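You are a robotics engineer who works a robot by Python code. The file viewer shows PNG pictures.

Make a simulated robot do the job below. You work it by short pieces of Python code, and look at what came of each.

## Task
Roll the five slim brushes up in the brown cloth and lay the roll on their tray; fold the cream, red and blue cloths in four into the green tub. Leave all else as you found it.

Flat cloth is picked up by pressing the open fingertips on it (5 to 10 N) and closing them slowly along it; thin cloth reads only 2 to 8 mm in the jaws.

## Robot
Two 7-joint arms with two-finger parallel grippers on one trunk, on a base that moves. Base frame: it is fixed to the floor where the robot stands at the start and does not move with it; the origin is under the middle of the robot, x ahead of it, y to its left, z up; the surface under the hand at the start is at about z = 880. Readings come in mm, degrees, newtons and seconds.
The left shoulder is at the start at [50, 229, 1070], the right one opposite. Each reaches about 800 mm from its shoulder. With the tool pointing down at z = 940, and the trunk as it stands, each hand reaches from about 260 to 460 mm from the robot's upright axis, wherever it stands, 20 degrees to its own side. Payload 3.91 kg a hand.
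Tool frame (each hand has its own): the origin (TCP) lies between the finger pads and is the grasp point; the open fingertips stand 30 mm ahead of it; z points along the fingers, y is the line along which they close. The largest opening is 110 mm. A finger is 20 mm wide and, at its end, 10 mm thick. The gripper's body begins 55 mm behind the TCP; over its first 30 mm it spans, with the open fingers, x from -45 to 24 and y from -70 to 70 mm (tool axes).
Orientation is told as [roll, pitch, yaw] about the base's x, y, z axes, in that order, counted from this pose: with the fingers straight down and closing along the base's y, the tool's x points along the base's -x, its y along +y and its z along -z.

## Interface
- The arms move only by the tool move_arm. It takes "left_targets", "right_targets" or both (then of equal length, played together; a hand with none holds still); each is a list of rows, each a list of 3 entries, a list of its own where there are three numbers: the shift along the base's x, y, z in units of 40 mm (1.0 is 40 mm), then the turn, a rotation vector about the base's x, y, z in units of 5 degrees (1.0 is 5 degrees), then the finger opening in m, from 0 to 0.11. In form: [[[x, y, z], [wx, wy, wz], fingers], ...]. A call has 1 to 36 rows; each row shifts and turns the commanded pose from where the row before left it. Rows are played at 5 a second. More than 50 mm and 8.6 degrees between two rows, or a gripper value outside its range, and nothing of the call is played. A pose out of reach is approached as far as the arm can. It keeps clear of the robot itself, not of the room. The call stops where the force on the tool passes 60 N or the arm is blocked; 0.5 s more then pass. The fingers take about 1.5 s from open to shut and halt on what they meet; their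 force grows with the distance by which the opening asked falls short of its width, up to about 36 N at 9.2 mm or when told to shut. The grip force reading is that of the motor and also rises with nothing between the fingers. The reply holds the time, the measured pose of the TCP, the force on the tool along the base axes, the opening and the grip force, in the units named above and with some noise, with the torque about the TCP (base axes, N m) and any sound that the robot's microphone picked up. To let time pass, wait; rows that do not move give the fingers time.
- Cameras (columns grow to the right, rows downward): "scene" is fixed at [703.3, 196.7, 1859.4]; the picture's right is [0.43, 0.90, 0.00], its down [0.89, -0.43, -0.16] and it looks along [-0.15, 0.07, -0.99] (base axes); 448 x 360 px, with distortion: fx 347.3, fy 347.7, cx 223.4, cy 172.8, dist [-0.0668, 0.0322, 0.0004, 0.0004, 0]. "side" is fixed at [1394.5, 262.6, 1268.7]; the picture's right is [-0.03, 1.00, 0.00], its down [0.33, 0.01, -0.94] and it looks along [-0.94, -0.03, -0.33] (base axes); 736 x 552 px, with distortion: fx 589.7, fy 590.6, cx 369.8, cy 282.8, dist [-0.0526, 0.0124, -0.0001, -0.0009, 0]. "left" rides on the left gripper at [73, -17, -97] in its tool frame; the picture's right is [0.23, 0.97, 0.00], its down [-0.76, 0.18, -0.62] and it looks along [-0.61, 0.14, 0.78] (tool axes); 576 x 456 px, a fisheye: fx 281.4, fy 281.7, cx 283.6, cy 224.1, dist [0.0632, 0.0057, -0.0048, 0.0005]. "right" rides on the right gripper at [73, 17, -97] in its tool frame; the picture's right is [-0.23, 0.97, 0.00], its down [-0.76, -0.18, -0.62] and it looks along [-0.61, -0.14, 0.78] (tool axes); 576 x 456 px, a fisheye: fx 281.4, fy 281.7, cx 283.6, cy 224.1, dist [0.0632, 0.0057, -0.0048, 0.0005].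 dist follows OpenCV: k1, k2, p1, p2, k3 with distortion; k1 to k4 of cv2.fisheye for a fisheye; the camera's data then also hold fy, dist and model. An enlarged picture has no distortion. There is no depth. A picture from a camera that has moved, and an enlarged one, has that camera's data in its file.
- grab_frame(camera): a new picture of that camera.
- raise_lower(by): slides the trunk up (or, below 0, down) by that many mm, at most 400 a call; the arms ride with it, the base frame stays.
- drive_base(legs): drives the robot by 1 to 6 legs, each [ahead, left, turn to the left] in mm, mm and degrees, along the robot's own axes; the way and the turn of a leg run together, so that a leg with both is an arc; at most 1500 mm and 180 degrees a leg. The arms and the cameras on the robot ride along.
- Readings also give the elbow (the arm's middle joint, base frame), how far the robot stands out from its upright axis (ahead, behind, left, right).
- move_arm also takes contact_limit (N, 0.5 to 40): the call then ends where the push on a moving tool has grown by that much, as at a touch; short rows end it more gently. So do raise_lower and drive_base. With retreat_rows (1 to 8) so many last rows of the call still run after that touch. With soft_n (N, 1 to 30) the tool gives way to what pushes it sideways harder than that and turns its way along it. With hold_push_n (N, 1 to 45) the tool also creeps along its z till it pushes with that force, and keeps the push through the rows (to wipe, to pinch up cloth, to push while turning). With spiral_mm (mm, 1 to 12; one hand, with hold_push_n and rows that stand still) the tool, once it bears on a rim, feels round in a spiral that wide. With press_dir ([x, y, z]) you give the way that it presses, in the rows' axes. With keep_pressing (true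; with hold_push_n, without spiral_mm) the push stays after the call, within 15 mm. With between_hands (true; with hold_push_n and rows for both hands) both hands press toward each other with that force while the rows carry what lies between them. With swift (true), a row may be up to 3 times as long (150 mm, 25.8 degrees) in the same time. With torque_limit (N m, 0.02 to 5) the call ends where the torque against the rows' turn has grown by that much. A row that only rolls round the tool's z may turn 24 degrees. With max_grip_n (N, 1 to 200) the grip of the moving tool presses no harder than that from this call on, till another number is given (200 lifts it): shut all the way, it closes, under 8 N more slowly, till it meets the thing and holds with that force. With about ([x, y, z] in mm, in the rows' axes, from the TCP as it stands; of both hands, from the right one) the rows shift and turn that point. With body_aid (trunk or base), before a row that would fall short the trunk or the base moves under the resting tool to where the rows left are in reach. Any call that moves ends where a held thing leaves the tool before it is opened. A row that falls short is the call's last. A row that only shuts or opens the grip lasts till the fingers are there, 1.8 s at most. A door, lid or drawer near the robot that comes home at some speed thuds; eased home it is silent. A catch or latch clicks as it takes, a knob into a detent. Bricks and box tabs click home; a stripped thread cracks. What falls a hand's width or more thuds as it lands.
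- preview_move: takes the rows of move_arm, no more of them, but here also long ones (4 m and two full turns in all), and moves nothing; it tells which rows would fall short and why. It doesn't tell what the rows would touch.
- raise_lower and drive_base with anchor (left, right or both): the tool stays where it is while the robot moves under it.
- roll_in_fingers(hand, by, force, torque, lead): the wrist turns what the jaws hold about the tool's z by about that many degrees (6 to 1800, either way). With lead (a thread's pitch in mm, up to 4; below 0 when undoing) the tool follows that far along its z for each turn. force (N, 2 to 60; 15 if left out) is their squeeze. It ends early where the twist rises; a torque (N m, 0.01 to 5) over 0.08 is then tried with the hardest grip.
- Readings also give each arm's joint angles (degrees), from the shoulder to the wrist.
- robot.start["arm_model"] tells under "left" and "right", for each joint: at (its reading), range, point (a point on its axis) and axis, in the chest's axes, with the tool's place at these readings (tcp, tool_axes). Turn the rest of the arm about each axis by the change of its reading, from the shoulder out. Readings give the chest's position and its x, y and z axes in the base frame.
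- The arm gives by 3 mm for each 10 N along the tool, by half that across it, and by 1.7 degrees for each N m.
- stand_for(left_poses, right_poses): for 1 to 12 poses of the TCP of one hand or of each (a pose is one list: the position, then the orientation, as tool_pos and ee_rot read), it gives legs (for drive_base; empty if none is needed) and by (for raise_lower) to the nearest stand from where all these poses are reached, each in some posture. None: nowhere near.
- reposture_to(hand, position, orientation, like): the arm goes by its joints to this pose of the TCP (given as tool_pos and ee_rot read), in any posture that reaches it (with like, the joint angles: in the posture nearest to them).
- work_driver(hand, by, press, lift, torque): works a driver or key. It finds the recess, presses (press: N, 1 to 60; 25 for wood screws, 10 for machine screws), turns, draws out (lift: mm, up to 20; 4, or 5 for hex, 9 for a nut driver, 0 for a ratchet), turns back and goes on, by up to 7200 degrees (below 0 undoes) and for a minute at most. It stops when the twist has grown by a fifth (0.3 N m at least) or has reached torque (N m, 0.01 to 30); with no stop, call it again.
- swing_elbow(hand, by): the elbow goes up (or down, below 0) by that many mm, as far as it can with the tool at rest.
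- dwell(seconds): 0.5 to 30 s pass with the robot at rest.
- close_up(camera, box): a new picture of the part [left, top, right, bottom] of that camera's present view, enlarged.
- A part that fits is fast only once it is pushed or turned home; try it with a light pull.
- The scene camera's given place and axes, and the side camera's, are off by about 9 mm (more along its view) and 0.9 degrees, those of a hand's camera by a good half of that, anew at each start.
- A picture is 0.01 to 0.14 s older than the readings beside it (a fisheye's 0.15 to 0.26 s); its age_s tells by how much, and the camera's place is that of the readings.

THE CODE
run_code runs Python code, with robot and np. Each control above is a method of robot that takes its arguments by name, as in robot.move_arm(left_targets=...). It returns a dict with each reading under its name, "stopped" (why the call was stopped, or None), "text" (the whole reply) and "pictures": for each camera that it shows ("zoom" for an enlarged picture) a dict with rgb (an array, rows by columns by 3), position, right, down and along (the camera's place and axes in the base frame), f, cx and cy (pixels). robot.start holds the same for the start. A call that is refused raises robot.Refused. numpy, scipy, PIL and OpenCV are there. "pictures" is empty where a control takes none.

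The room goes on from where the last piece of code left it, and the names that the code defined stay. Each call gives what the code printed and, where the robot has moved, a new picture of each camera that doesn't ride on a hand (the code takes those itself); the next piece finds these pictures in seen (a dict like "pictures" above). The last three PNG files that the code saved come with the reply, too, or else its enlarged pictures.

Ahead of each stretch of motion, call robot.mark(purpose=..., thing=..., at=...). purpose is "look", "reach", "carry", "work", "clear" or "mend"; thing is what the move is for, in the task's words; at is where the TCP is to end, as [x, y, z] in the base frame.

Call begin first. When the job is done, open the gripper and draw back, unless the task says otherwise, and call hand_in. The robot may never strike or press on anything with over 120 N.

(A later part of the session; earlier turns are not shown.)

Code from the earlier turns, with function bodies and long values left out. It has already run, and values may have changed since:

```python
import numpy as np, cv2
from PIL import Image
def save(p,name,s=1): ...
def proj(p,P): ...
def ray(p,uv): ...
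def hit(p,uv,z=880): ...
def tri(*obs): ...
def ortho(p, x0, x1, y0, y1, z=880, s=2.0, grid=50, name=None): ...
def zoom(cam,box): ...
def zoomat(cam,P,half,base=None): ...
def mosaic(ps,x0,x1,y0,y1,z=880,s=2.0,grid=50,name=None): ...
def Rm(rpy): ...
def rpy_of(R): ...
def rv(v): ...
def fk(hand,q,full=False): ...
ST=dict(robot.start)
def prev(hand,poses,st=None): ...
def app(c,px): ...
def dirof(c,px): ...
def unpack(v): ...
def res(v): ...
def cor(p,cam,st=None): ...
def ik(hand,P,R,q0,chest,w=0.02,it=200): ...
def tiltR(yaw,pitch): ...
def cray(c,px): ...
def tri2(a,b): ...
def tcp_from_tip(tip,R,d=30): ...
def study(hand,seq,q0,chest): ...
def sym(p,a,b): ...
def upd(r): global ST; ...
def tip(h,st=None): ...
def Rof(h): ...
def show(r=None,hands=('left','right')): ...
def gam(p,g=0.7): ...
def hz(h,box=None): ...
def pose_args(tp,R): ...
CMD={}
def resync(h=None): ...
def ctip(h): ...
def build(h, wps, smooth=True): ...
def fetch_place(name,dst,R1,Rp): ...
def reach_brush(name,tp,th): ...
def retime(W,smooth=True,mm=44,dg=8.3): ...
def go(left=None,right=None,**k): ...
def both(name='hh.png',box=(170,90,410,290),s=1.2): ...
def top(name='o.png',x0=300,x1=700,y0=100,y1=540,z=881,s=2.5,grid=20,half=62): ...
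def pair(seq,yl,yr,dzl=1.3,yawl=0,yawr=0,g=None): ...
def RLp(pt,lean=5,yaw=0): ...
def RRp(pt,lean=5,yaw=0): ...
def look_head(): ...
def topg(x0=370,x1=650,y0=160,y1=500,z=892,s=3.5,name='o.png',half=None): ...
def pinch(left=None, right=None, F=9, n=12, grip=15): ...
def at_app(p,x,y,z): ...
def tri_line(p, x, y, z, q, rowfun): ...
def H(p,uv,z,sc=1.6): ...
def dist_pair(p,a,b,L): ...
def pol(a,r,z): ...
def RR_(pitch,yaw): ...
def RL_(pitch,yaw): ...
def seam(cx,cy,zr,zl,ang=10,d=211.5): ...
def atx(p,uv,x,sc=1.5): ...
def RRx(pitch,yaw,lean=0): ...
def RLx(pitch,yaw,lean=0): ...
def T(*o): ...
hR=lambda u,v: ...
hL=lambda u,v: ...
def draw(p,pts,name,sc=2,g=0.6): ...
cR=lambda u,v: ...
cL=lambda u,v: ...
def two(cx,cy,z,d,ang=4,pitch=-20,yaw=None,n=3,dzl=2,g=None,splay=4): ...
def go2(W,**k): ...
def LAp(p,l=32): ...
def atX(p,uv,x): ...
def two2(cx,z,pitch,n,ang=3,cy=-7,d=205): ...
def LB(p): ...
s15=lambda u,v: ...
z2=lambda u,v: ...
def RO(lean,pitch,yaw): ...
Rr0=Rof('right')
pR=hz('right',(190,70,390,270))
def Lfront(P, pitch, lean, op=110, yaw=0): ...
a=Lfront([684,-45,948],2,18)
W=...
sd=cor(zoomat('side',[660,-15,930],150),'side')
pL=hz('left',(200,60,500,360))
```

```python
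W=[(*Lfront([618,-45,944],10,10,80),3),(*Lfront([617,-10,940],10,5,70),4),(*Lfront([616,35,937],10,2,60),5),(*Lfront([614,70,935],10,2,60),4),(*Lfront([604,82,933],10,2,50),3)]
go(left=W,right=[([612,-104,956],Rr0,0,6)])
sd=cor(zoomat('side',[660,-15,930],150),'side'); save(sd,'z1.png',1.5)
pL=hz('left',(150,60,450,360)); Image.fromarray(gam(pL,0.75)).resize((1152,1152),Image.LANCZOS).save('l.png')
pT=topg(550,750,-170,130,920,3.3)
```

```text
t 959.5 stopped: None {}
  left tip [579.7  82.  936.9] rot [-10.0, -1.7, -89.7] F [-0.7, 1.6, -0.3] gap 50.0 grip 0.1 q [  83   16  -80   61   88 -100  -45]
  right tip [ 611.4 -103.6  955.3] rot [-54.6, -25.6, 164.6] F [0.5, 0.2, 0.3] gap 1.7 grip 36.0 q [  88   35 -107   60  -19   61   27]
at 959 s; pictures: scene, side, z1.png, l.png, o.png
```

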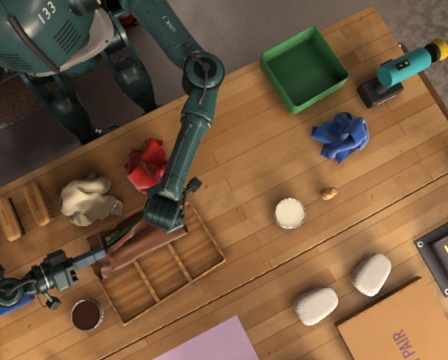

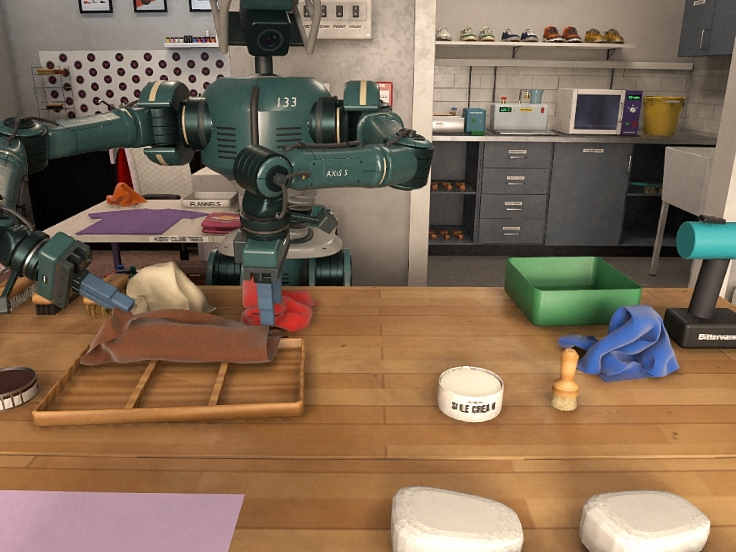

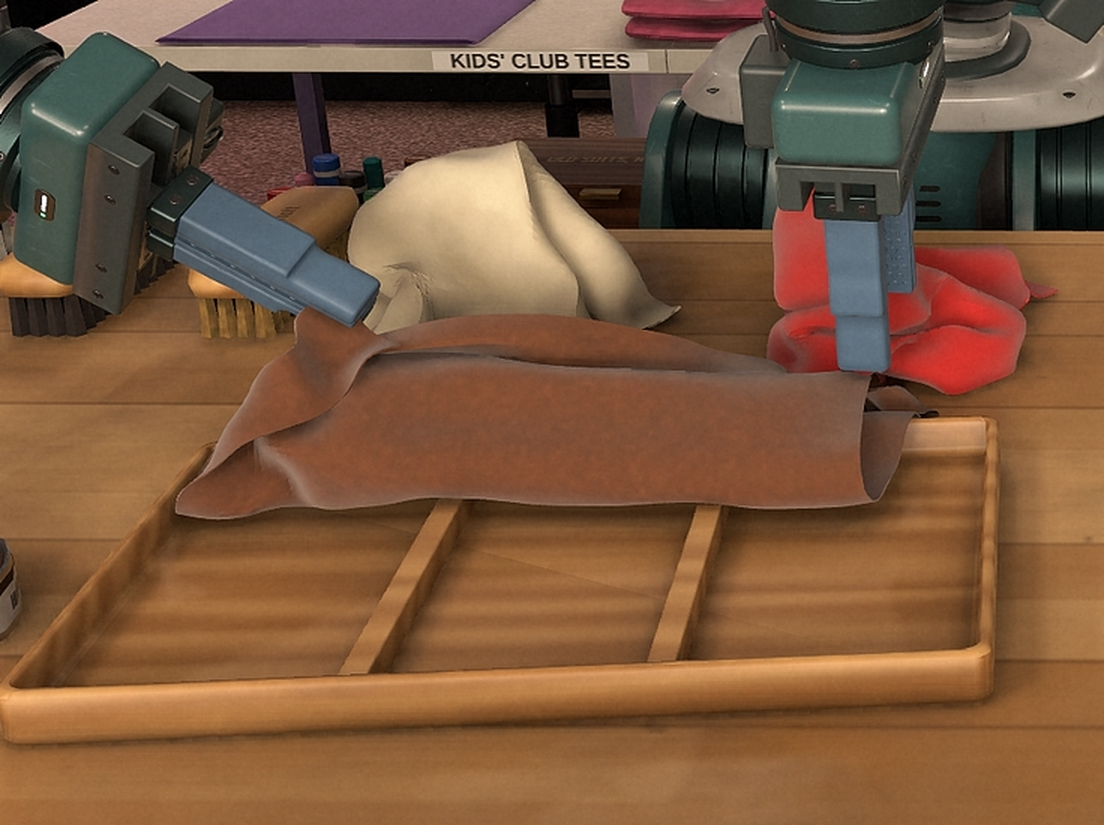

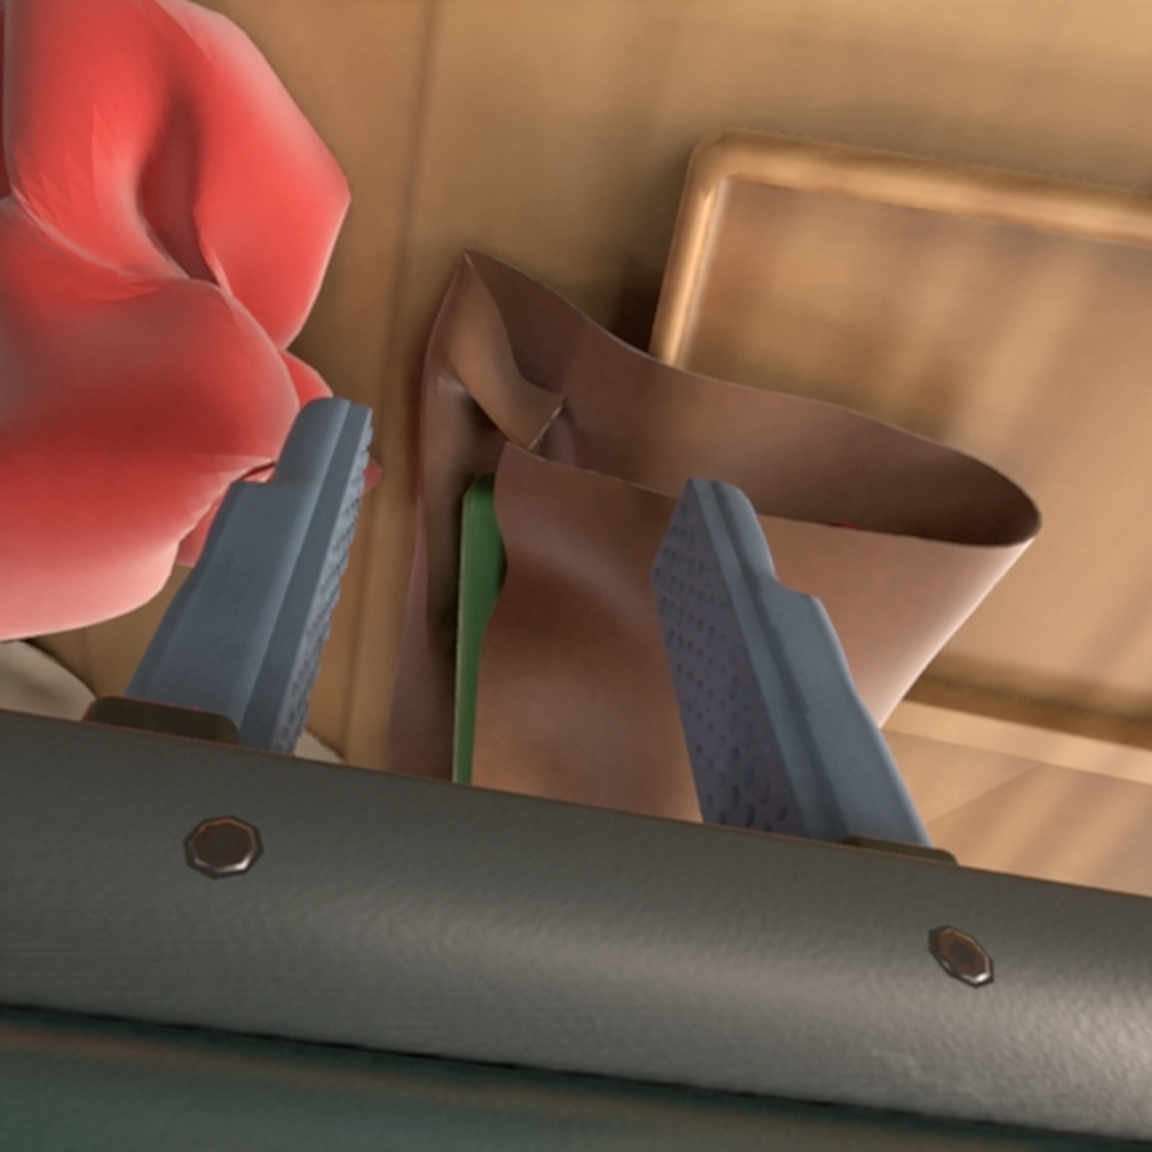

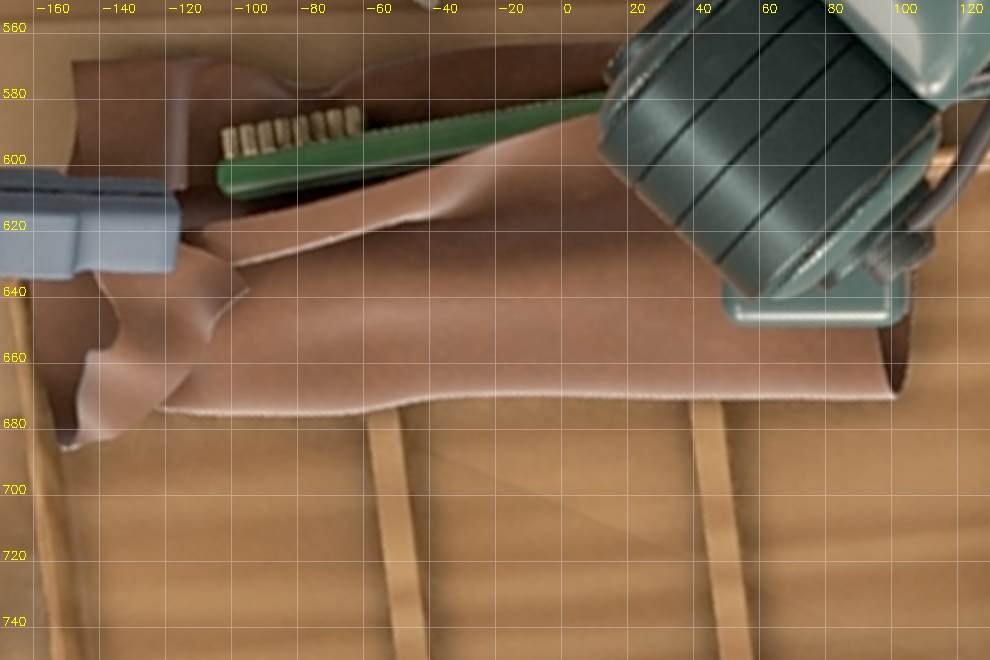

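```python
robot.mark(purpose='clear',thing='brown cloth: inner flap laid over',at=[590,-125,975])
Rr1=rv([-10,0,0])@Rr0
go(right=[([602,-101,944],rv([-6,0,0])@Rr0,0,4),(None,None,22,4),([594,-112,952],Rr1,26,2),([585,-130,978],Rr1,26,3)],left=[(None,None,50,6),([582,82,955],RLx(5,0,2),50,3)])
sd=cor(zoomat('side',[640,-15,930],150),'side'); save(sd,'z1.png',1.5)
pR,pL=both(box=(120,40,456,330))
pT=topg(540,740,-170,130,915,3.3)
```

```text
t 962.8 stopped: None {}
  left tip [582.6  81.9 954.6] rot [-4.8, -2.0, -89.6] F [-0.9, 1.6, -0.2] gap 50.0 grip 0.1 q [ 84  19 -79  68  86 -98 -41]
  right tip [ 584.7 -130.   977.9] rot [-44.0, -22.5, 160.2] F [0.4, 0.2, 0.1] gap 25.8 grip 0.1 q [  98   41 -114   74  -28   59   37]
at 963 s; pictures: scene, side, z1.png, hh.png, o.png
```

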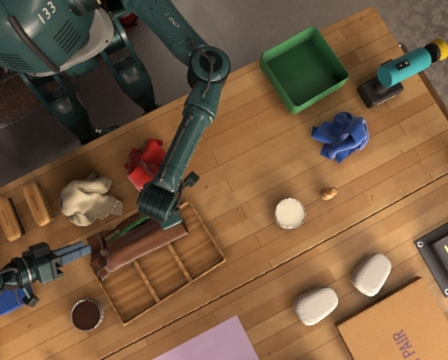

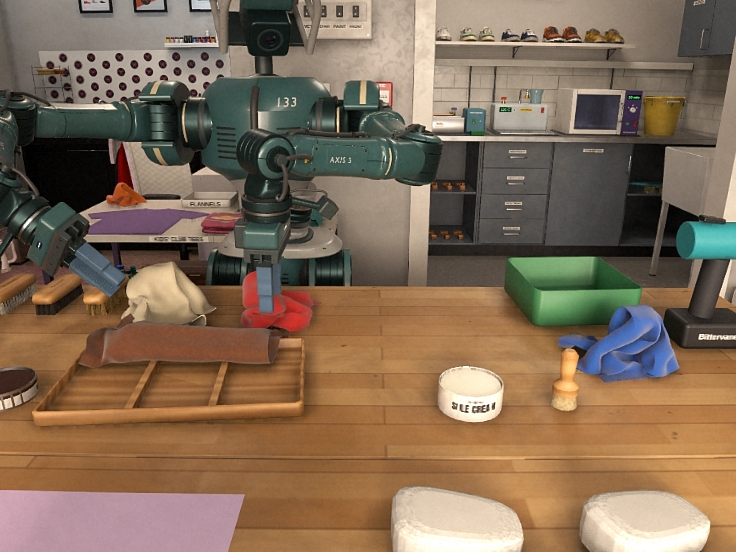

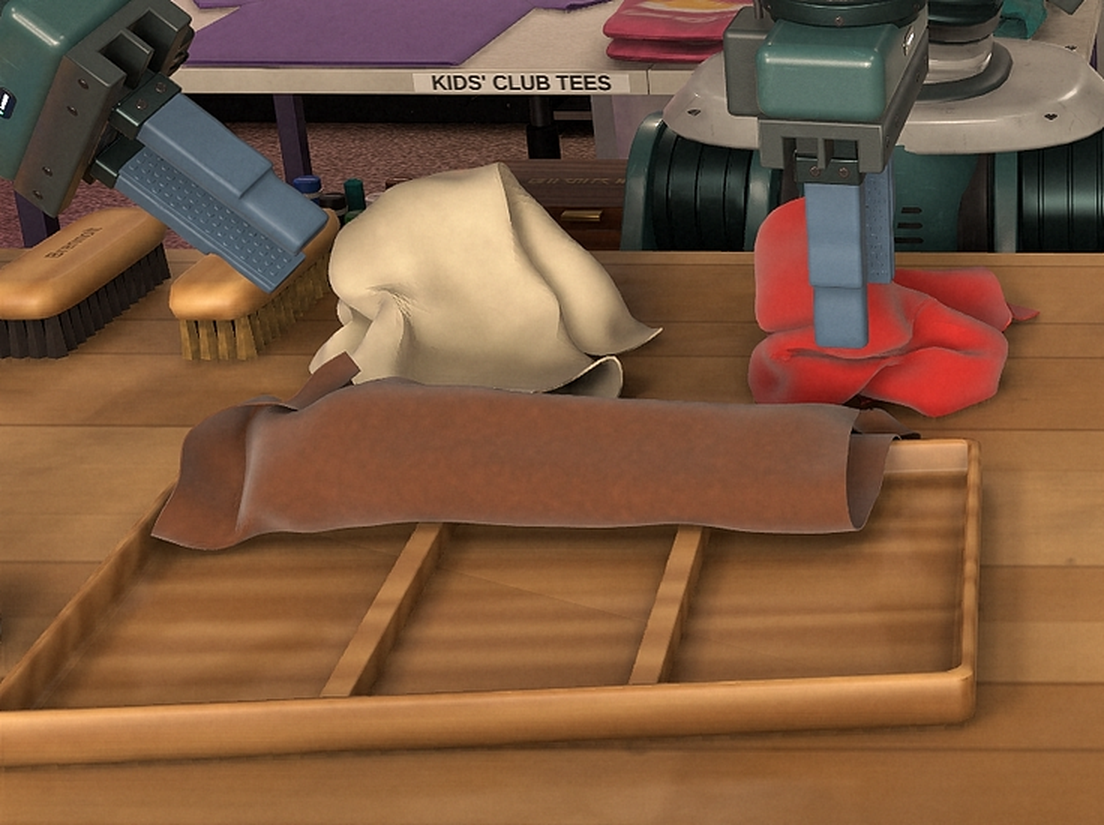

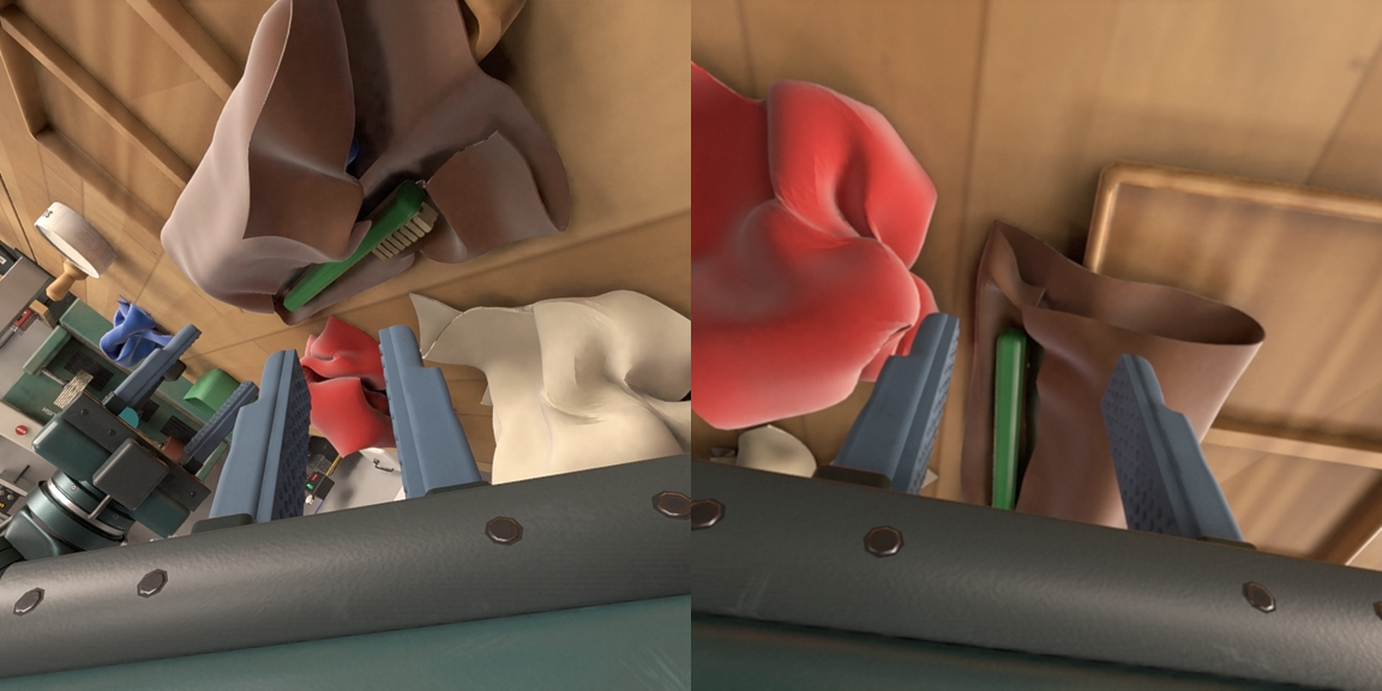

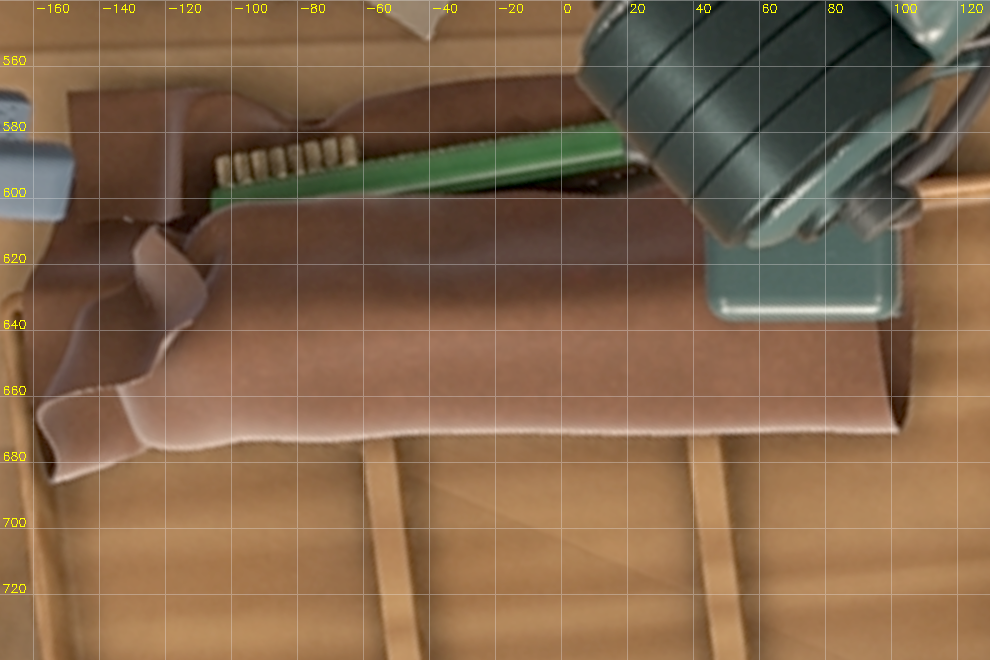

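```python
pL=hz('left',(200,90,400,290)); Image.fromarray(gam(pL,0.65)).resize((1152,1152),Image.LANCZOS).save('l.png')
pR=hz('right',(190,30,410,250)); Image.fromarray(gam(pR,0.6)).resize((1152,1152),Image.LANCZOS).save('r.png')
```

```text
at 963 s; pictures: l.png, r.png
```

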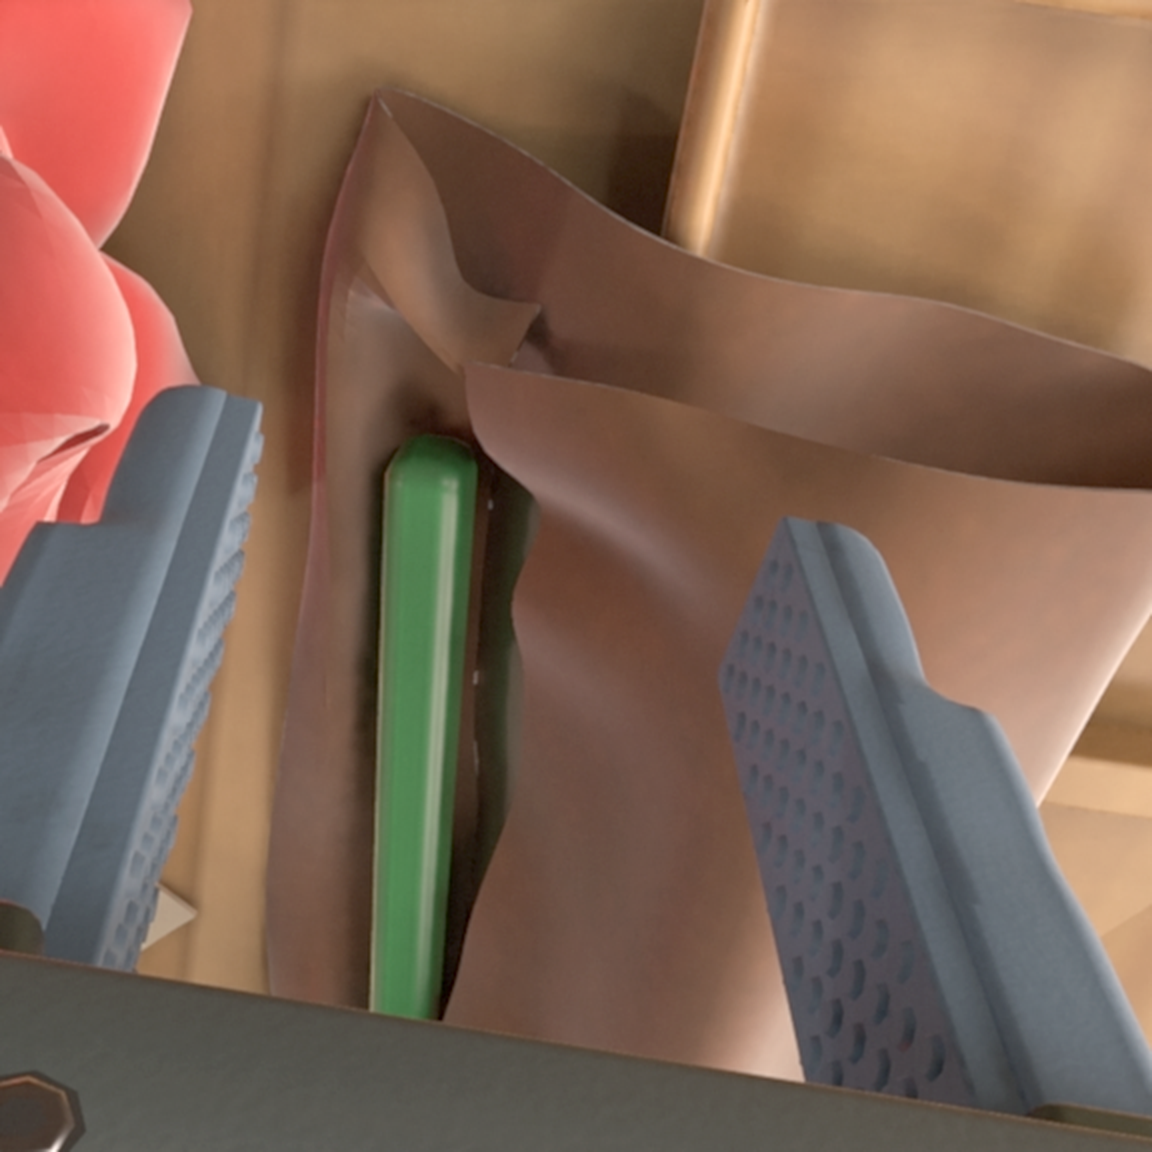

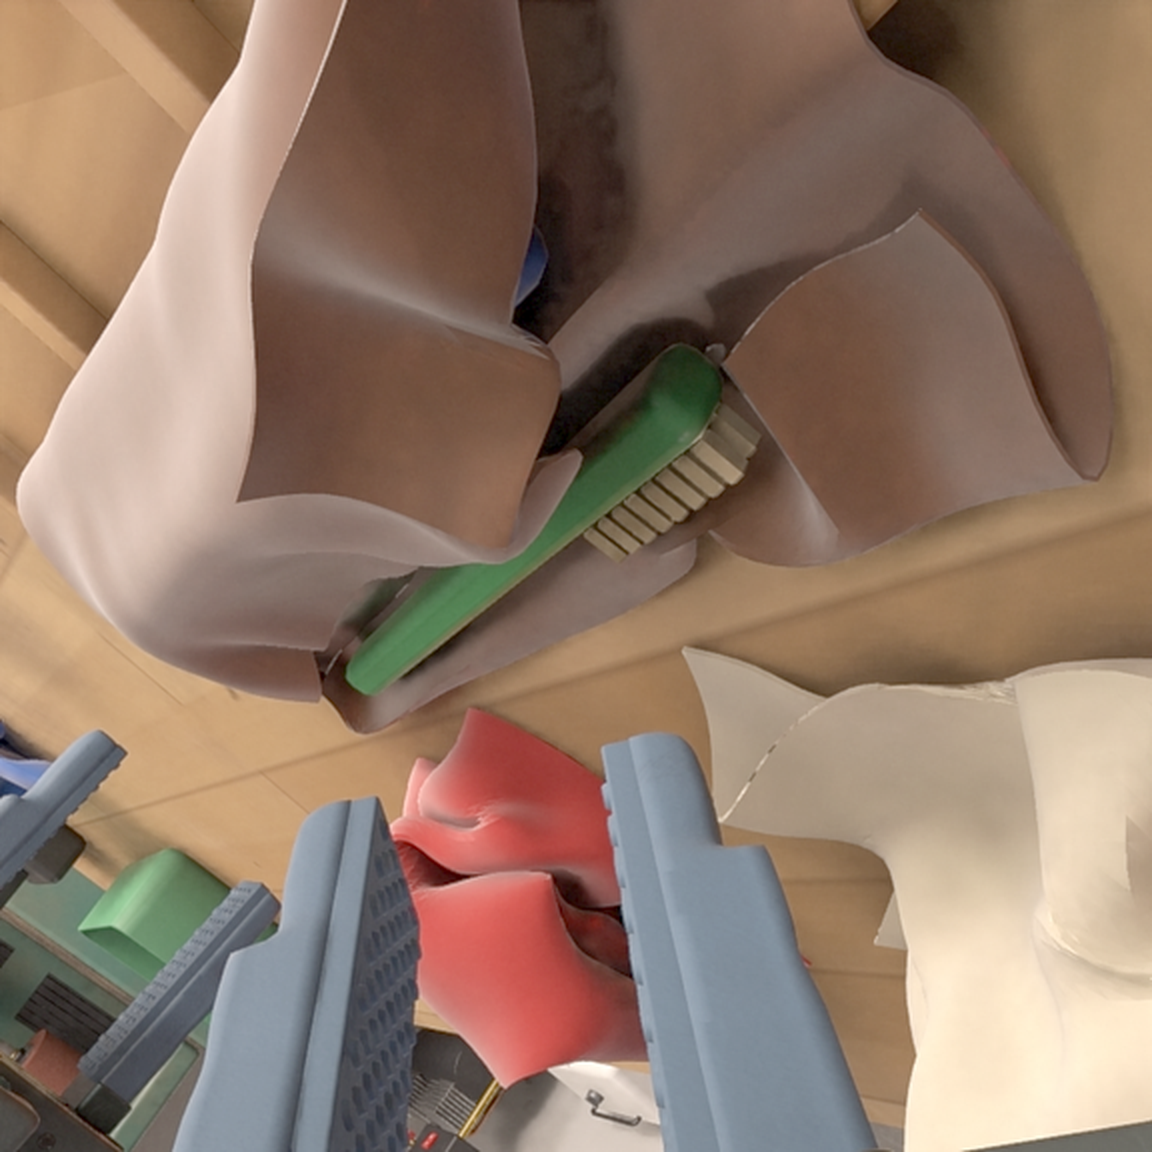

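```python
print('flap L corner',T((pL,z2(465,365)),(pR,z2(320,701))))
print('green end',T((pL,z2(430,470)),(pR,z2(360,682))))
print('tail L corner',T((pL,z2(540,305)),(pR,z2(335,660))))
for uv in ((535,505),(515,600),(522,680),(505,820),(470,940),(445,1020)): print('flap edge',[np.round(hit(pL,z2(*uv),z),0) for z in (900,910,920)])
for uv in ((322,650),(345,610),(365,582),(420,567),(500,560),(580,455)): print('flap edge R',[np.round(hit(pR,z2(*uv),z),0) for z in (900,910,920)])
print('green head',np.round(hit(pR,z2(685,385),891),1),np.round(hit(pL,z2(410,900),896),1))
print('tail R ridge',np.round(hit(pR,z2(725,360),897),1),'corner',np.round(hit(pR,z2(920,212),890),1),'crease',np.round(hit(pR,z2(1095,478),885),1))
```

```text
flap L corner (array([570.2,  79.2, 898.8]), [4.6, 4.6])
green end (array([568.9,  60.2, 893.6]), [4.5, 4.5])
tail L corner (array([575.5,  83.6, 884.9]), [7.4, 7.4])
flap edge [array([589.,  64., 900.]), array([588.,  69., 910.]), array([587.,  74., 920.])]
flap edge [array([590.,  48., 900.]), array([589.,  54., 910.]), array([588.,  60., 920.])]
flap edge [array([594.,  34., 900.]), array([593.,  41., 910.]), array([592.,  48., 920.])]
flap edge [array([598.,   6., 900.]), array([597.,  15., 910.]), array([596.,  23., 920.])]
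flap edge [array([599., -23., 900.]), array([598., -13., 910.]), array([596.,  -2., 920.])]
flap edge [array([599., -45., 900.]), array([598., -34., 910.]), array([597., -22., 920.])]
flap edge R [array([581.,  47., 900.]), array([587.,  23., 910.]), array([592.,  -1., 920.])]
flap edge R [array([589.,  19., 900.]), array([594.,  -3., 910.]), array([599., -25., 920.])]
flap edge R [array([593.,   1., 900.]), array([597., -20., 910.]), array([602., -41., 920.])]
flap edge R [array([591., -23., 900.]), array([596., -42., 910.]), array([600., -60., 920.])]
flap edge R [array([585., -48., 900.]), array([591., -65., 910.]), array([596., -82., 920.])]
flap edge R [array([597., -88., 900.]), array([ 601., -102.,  910.]), array([ 606., -115.,  920.])]
green head [ 595.5 -106.1  891. ] [587.1 -20.4 896. ]
tail R ridge [ 598.5 -121.9  897. ] corner [ 600.5 -152.4  890. ] crease [ 555.5 -151.2  885. ]
at 963 s; pictures: none, as the robot has not moved
```

```python
robot.mark(purpose='mend',thing='green slim brush back under the flap',at=[576,71,925])
resync(); CMD['right'][2]=26; CMD['left'][2]=50
r=go(right=[([600,-150,1015],RO(50,-15,120),26,5),([615,-155,1030],RO(45,-32,55),26,8),([620,-150,1035],RO(25,-48,18),26,5),([615,-140,1020],RR_(-42,0),30,5),([600,-130,985],RR_(-25,0),30,4)],
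     left=[([576,72,928],RLx(0,9,0),19,5)])
pL=hz('left',(200,90,400,290)); Image.fromarray(gam(pL,0.65)).resize((1152,1152),Image.LANCZOS).save('l.png')
pR=hz('right',(150,60,420,330)); Image.fromarray(gam(pR,0.65)).resize((1152,1152),Image.LANCZOS).save('r.png')
```

```text
PREVIEW rows 28 max step 11 mm 8.1 deg: right hand would fall short: row 19, 20, 21, 22, 23, 24, 25, 26, 28 (row 19: joint 5, 7 at its end (1 is at the shoulder); short by 5.0 mm and 5.0 degrees; another posture of the arm reaches the last pose; with body_aid the robot looks for a place from which the rows are in reach)
Traceback (most recent call last):
  File "code289", line 3, in <module>
    r=go(right=[([600,-150,1015],RO(50,-15,120),26,5),([615,-155,1030],RO(45,-32,55),26,8),([620,-150,1035],RO(25,-48,18),26,5),([615,-140,1020],RR_(-42,0),30,5),([600,-130,985],RR_(-25,0),30,4)],
  File "code25", line 18, in go
    return _go2(**W,**k)
  File "code18", line 7, in go
    with contextlib.redirect_stdout(b): r=_go(*a,**k)
                                          ~~~^^^^^^^^
  File "code16", line 48, in go
    raise RuntimeError('would fall short')
RuntimeError: would fall short
at 963 s; pictures: scene, side
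```

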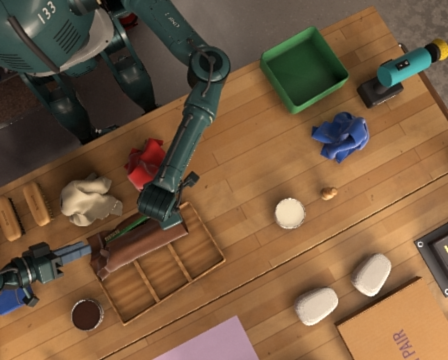

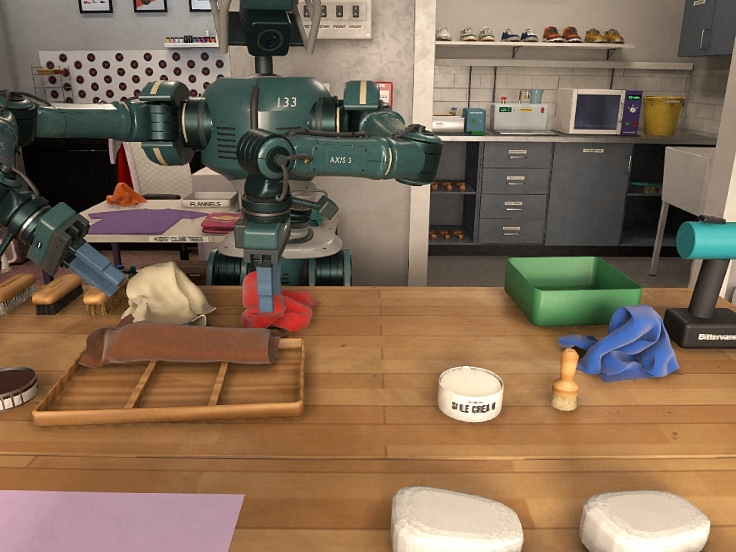

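```python
resync(); CMD['right'][2]=26; CMD['left'][2]=50
r=go(right=[([590,-165,1045],None,30,5)],left=[([576,72,928],RLx(0,9,0),19,5)])
Rt=RR_(-22,0); tp=np.array([600,-135,1040.])
r=robot.reposture_to(hand='right',position=list(tp-30*Rt[:,2]),orientation=list(map(float,rpy_of(Rt))),like=[97,28,-101,80,80,-78,58]); upd(r); resync('right'); CMD['right'][2]=30
print(r['stopped'],tip('right'),ST['right_joint angles'])
pL=hz('left',(200,90,400,290)); Image.fromarray(gam(pL,0.65)).resize((1152,1152),Image.LANCZOS).save('l.png')
pR=hz('right',(150,30,420,300)); Image.fromarray(gam(pR,0.65)).resize((1152,1152),Image.LANCZOS).save('r.png')
```

```text
t 964.1 stopped: None {}
  left tip [574.9  72.4 928.1] rot [-0.3, -0.2, -81.1] F [-0.4, 1.4, -0.1] gap 18.9 grip 0.1 q [ 81  20 -80  75  81 -94 -27]
  right tip [ 589.4 -165.7 1045.1] rot [-44.0, -22.4, 160.1] F [0.4, 0.1, 0.2] gap 28.7 grip 0.1 q [ 105   44 -112   71  -28   68   40]
None [ 599.5 -134.4 1039.9] [101.5, 33.6, -93.0, 95.6, 80.3, -82.1, 63.1]
at 968 s; pictures: scene, side, l.png, r.png
```

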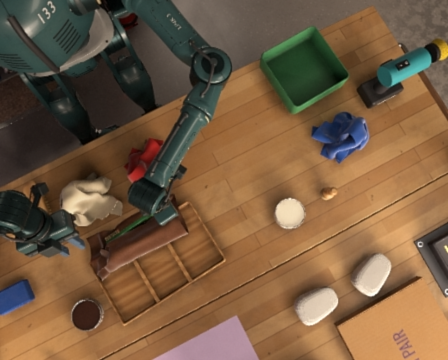

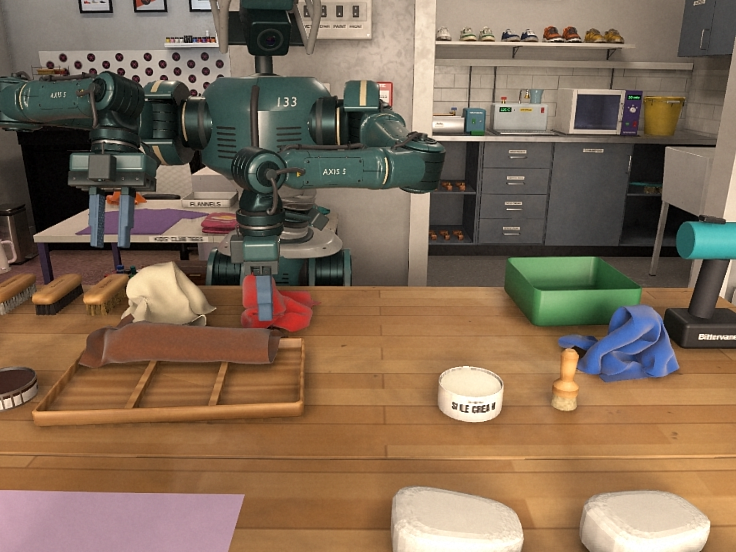

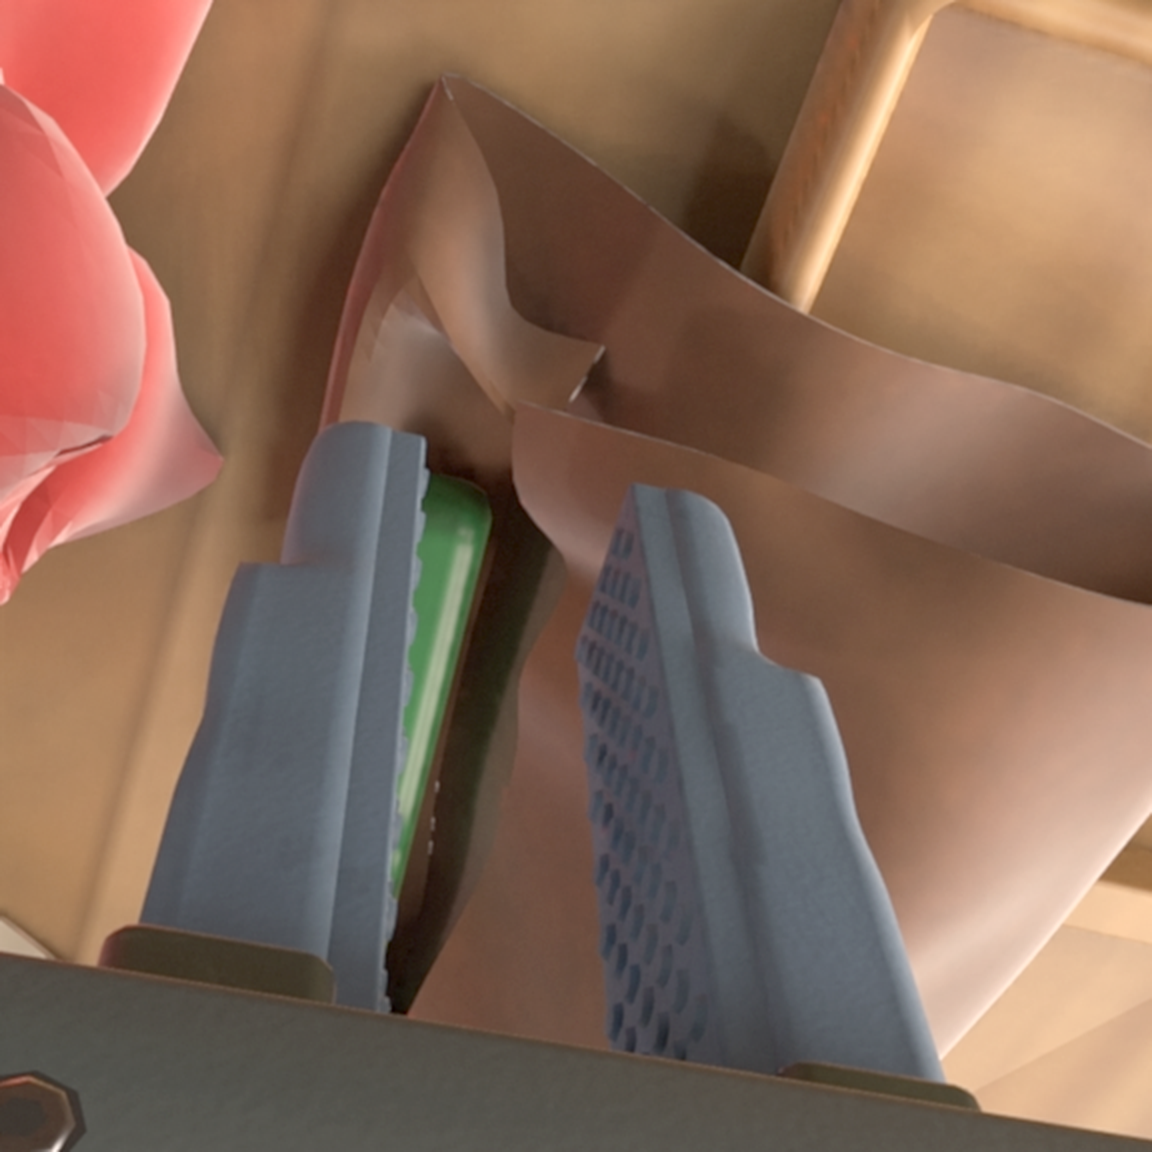

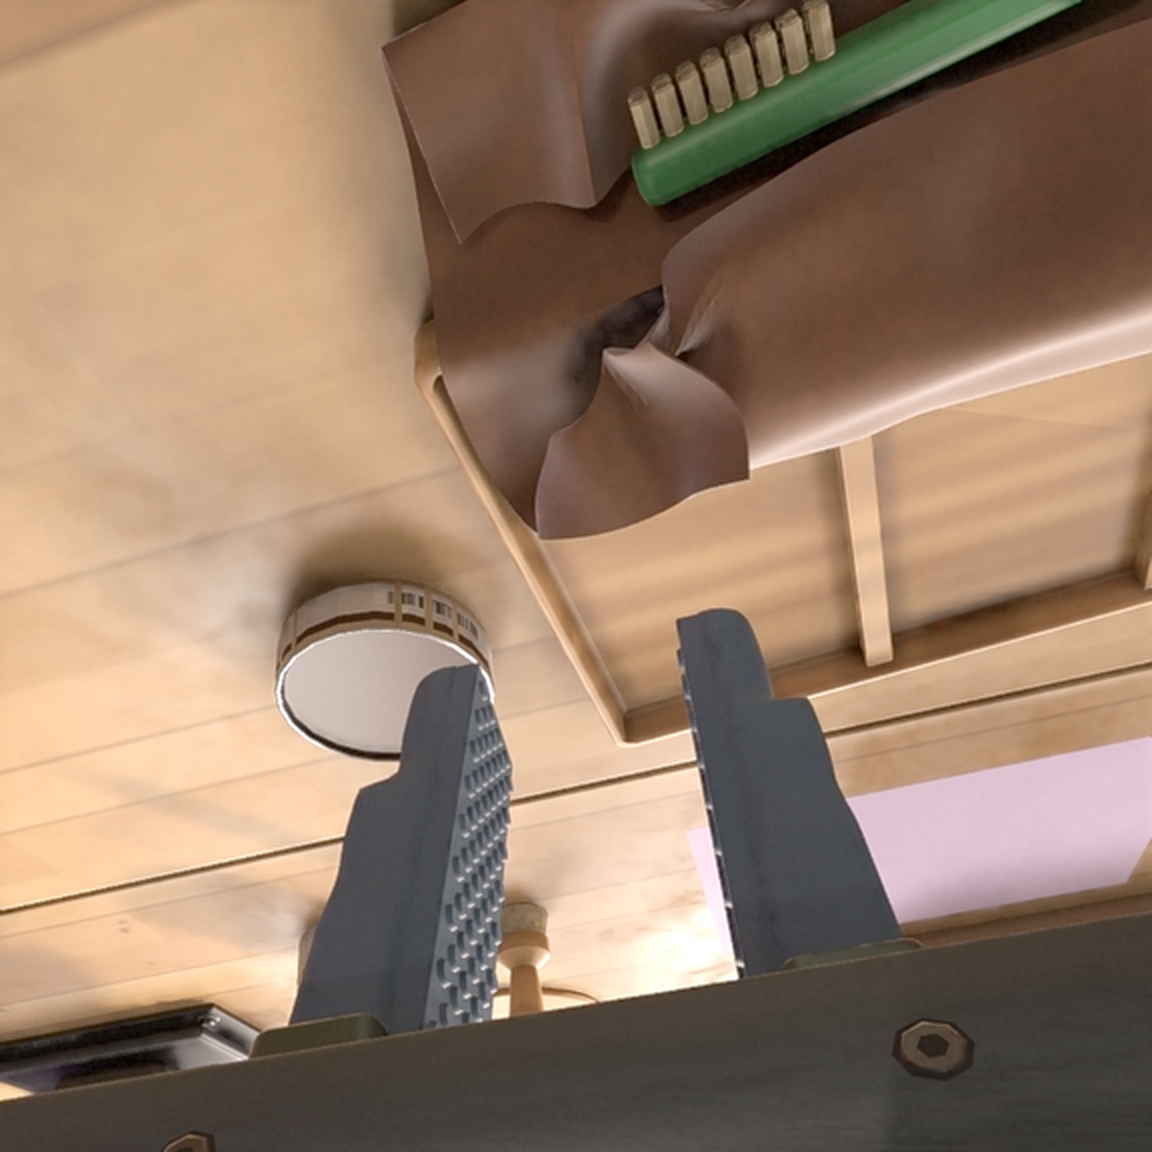

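```python
pR2=hz('right',(230,0,530,200)); Image.fromarray(gam(pR2,0.6)).resize((1152,int(1152*pR2['rgb'].shape[0]/pR2['rgb'].shape[1])),Image.LANCZOS).save('r.png')
for uv,x in (((662,262),610),((700,225),604),((830,143),601),((950,85),600),((1140,22),599)): print('edge',np.round(atX(pR,z2(*uv),x),1))
print('green head',np.round(hit(pR,z2(650,178),893),1),'mid',np.round(hit(pR,z2(950,25),894),1))
print('ridge',np.round(hit(pR,z2(594,205),897),1),np.round(hit(pR,z2(580,70),900),1),'corner',np.round(hit(pR,z2(462,243),888),1),'crease',np.round(hit(pR,z2(384,47),885),1))
print('L green end',np.round(hit(pL,z2(450,510),896),1),np.round(hit(pL,z2(450,480),887),1),'flap corner',[np.round(hit(pL,z2(515,405),z),1) for z in (900,905,910)],'tail corner',np.round(hit(pL,z2(603,347),889),1),'crease',np.round(hit(pL,z2(447,75),890),1))
```

```text
edge [ 610. -105.  903.]
edge [604. -96. 903.]
edge [601. -64. 891.]
edge [600. -35. 883.]
edge [599.   5. 882.]
green head [ 596.5 -104.9  893. ] mid [583.5 -40.7 894. ]
ridge [ 596.7 -118.4  897. ] [ 569.7 -116.4  900. ] corner [ 601.5 -150.7  888. ] crease [ 561.7 -154.8  885. ]
L green end [573.6  63.5 896. ] [573.6  62.9 887. ] flap corner [array([575. ,  80.7, 900. ]), array([574.1,  82.7, 905. ]), array([573.2,  84.8, 910. ])] tail corner [583.9  86.8 889. ] crease [556. 108. 890.]
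at 968 s; pictures: r.png
```

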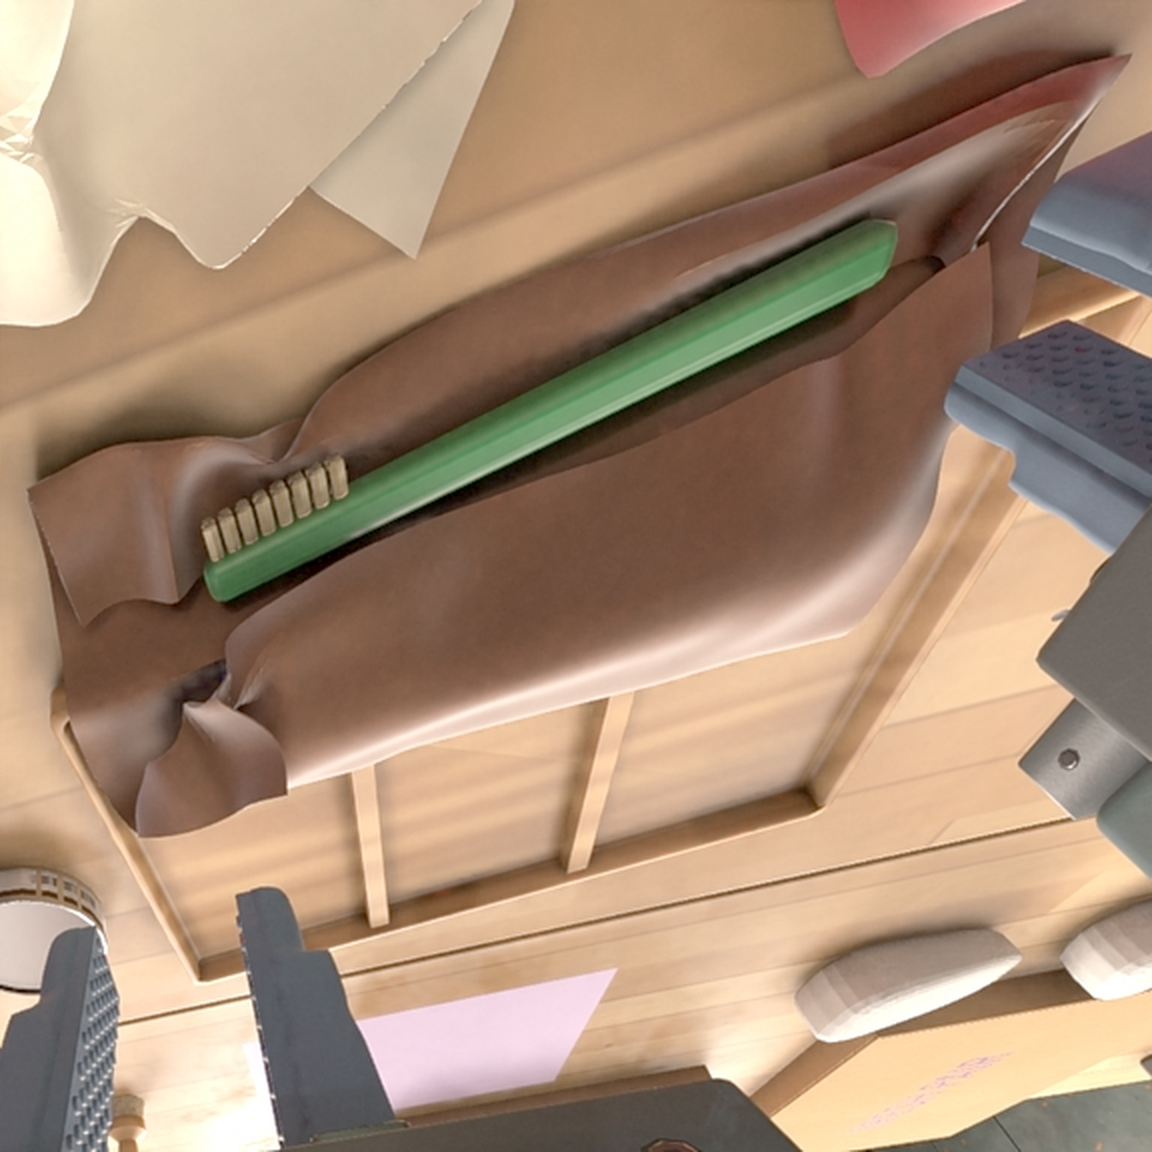

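```python
go(left=[([573.5,61,908],RLx(0,9,0),18,3)],quiet=True)
r=go(left=[([574,61,893],None,18,3)],contact_limit=3)
go(left=[(None,None,0,1)],max_grip_n=32)
print(ST['left_finger_gap'])
go(left=[([576,61,901],RLx(0,10,0),0,3),([583,63,912],RLx(0,10,0),0,3)],max_grip_n=32)
pR2=hz('right',(230,0,530,200)); Image.fromarray(gam(pR2,0.6)).resize((1152,1152),Image.LANCZOS).save('r.png')
pT=topg(540,740,-170,130,910,3.3)
```

```text
t 970.1 stopped: None {}
  left tip [574.   61.3 894. ] rot [0.0, 0.1, -81.2] F [-0.8, 1.4, 1.3] gap 18.9 grip 0.0 q [ 78  18 -82  73  78 -91 -27]
t 971.1 stopped: None {}
  left tip [573.8  61.2 893.7] rot [0.0, 0.1, -81.2] F [-0.9, 1.6, 0.9] gap 12.1 grip 27.6 q [ 78  18 -82  74  78 -91 -27]
12.1
t 972.8 stopped: None {}
  left tip [582.3  62.8 912.4] rot [0.0, 0.2, -80.4] F [-0.8, 1.9, -0.3] gap 12.1 grip 27.1 q [ 80  17 -81  72  79 -93 -27]
at 974 s; pictures: scene, side, r.png, o.png
```

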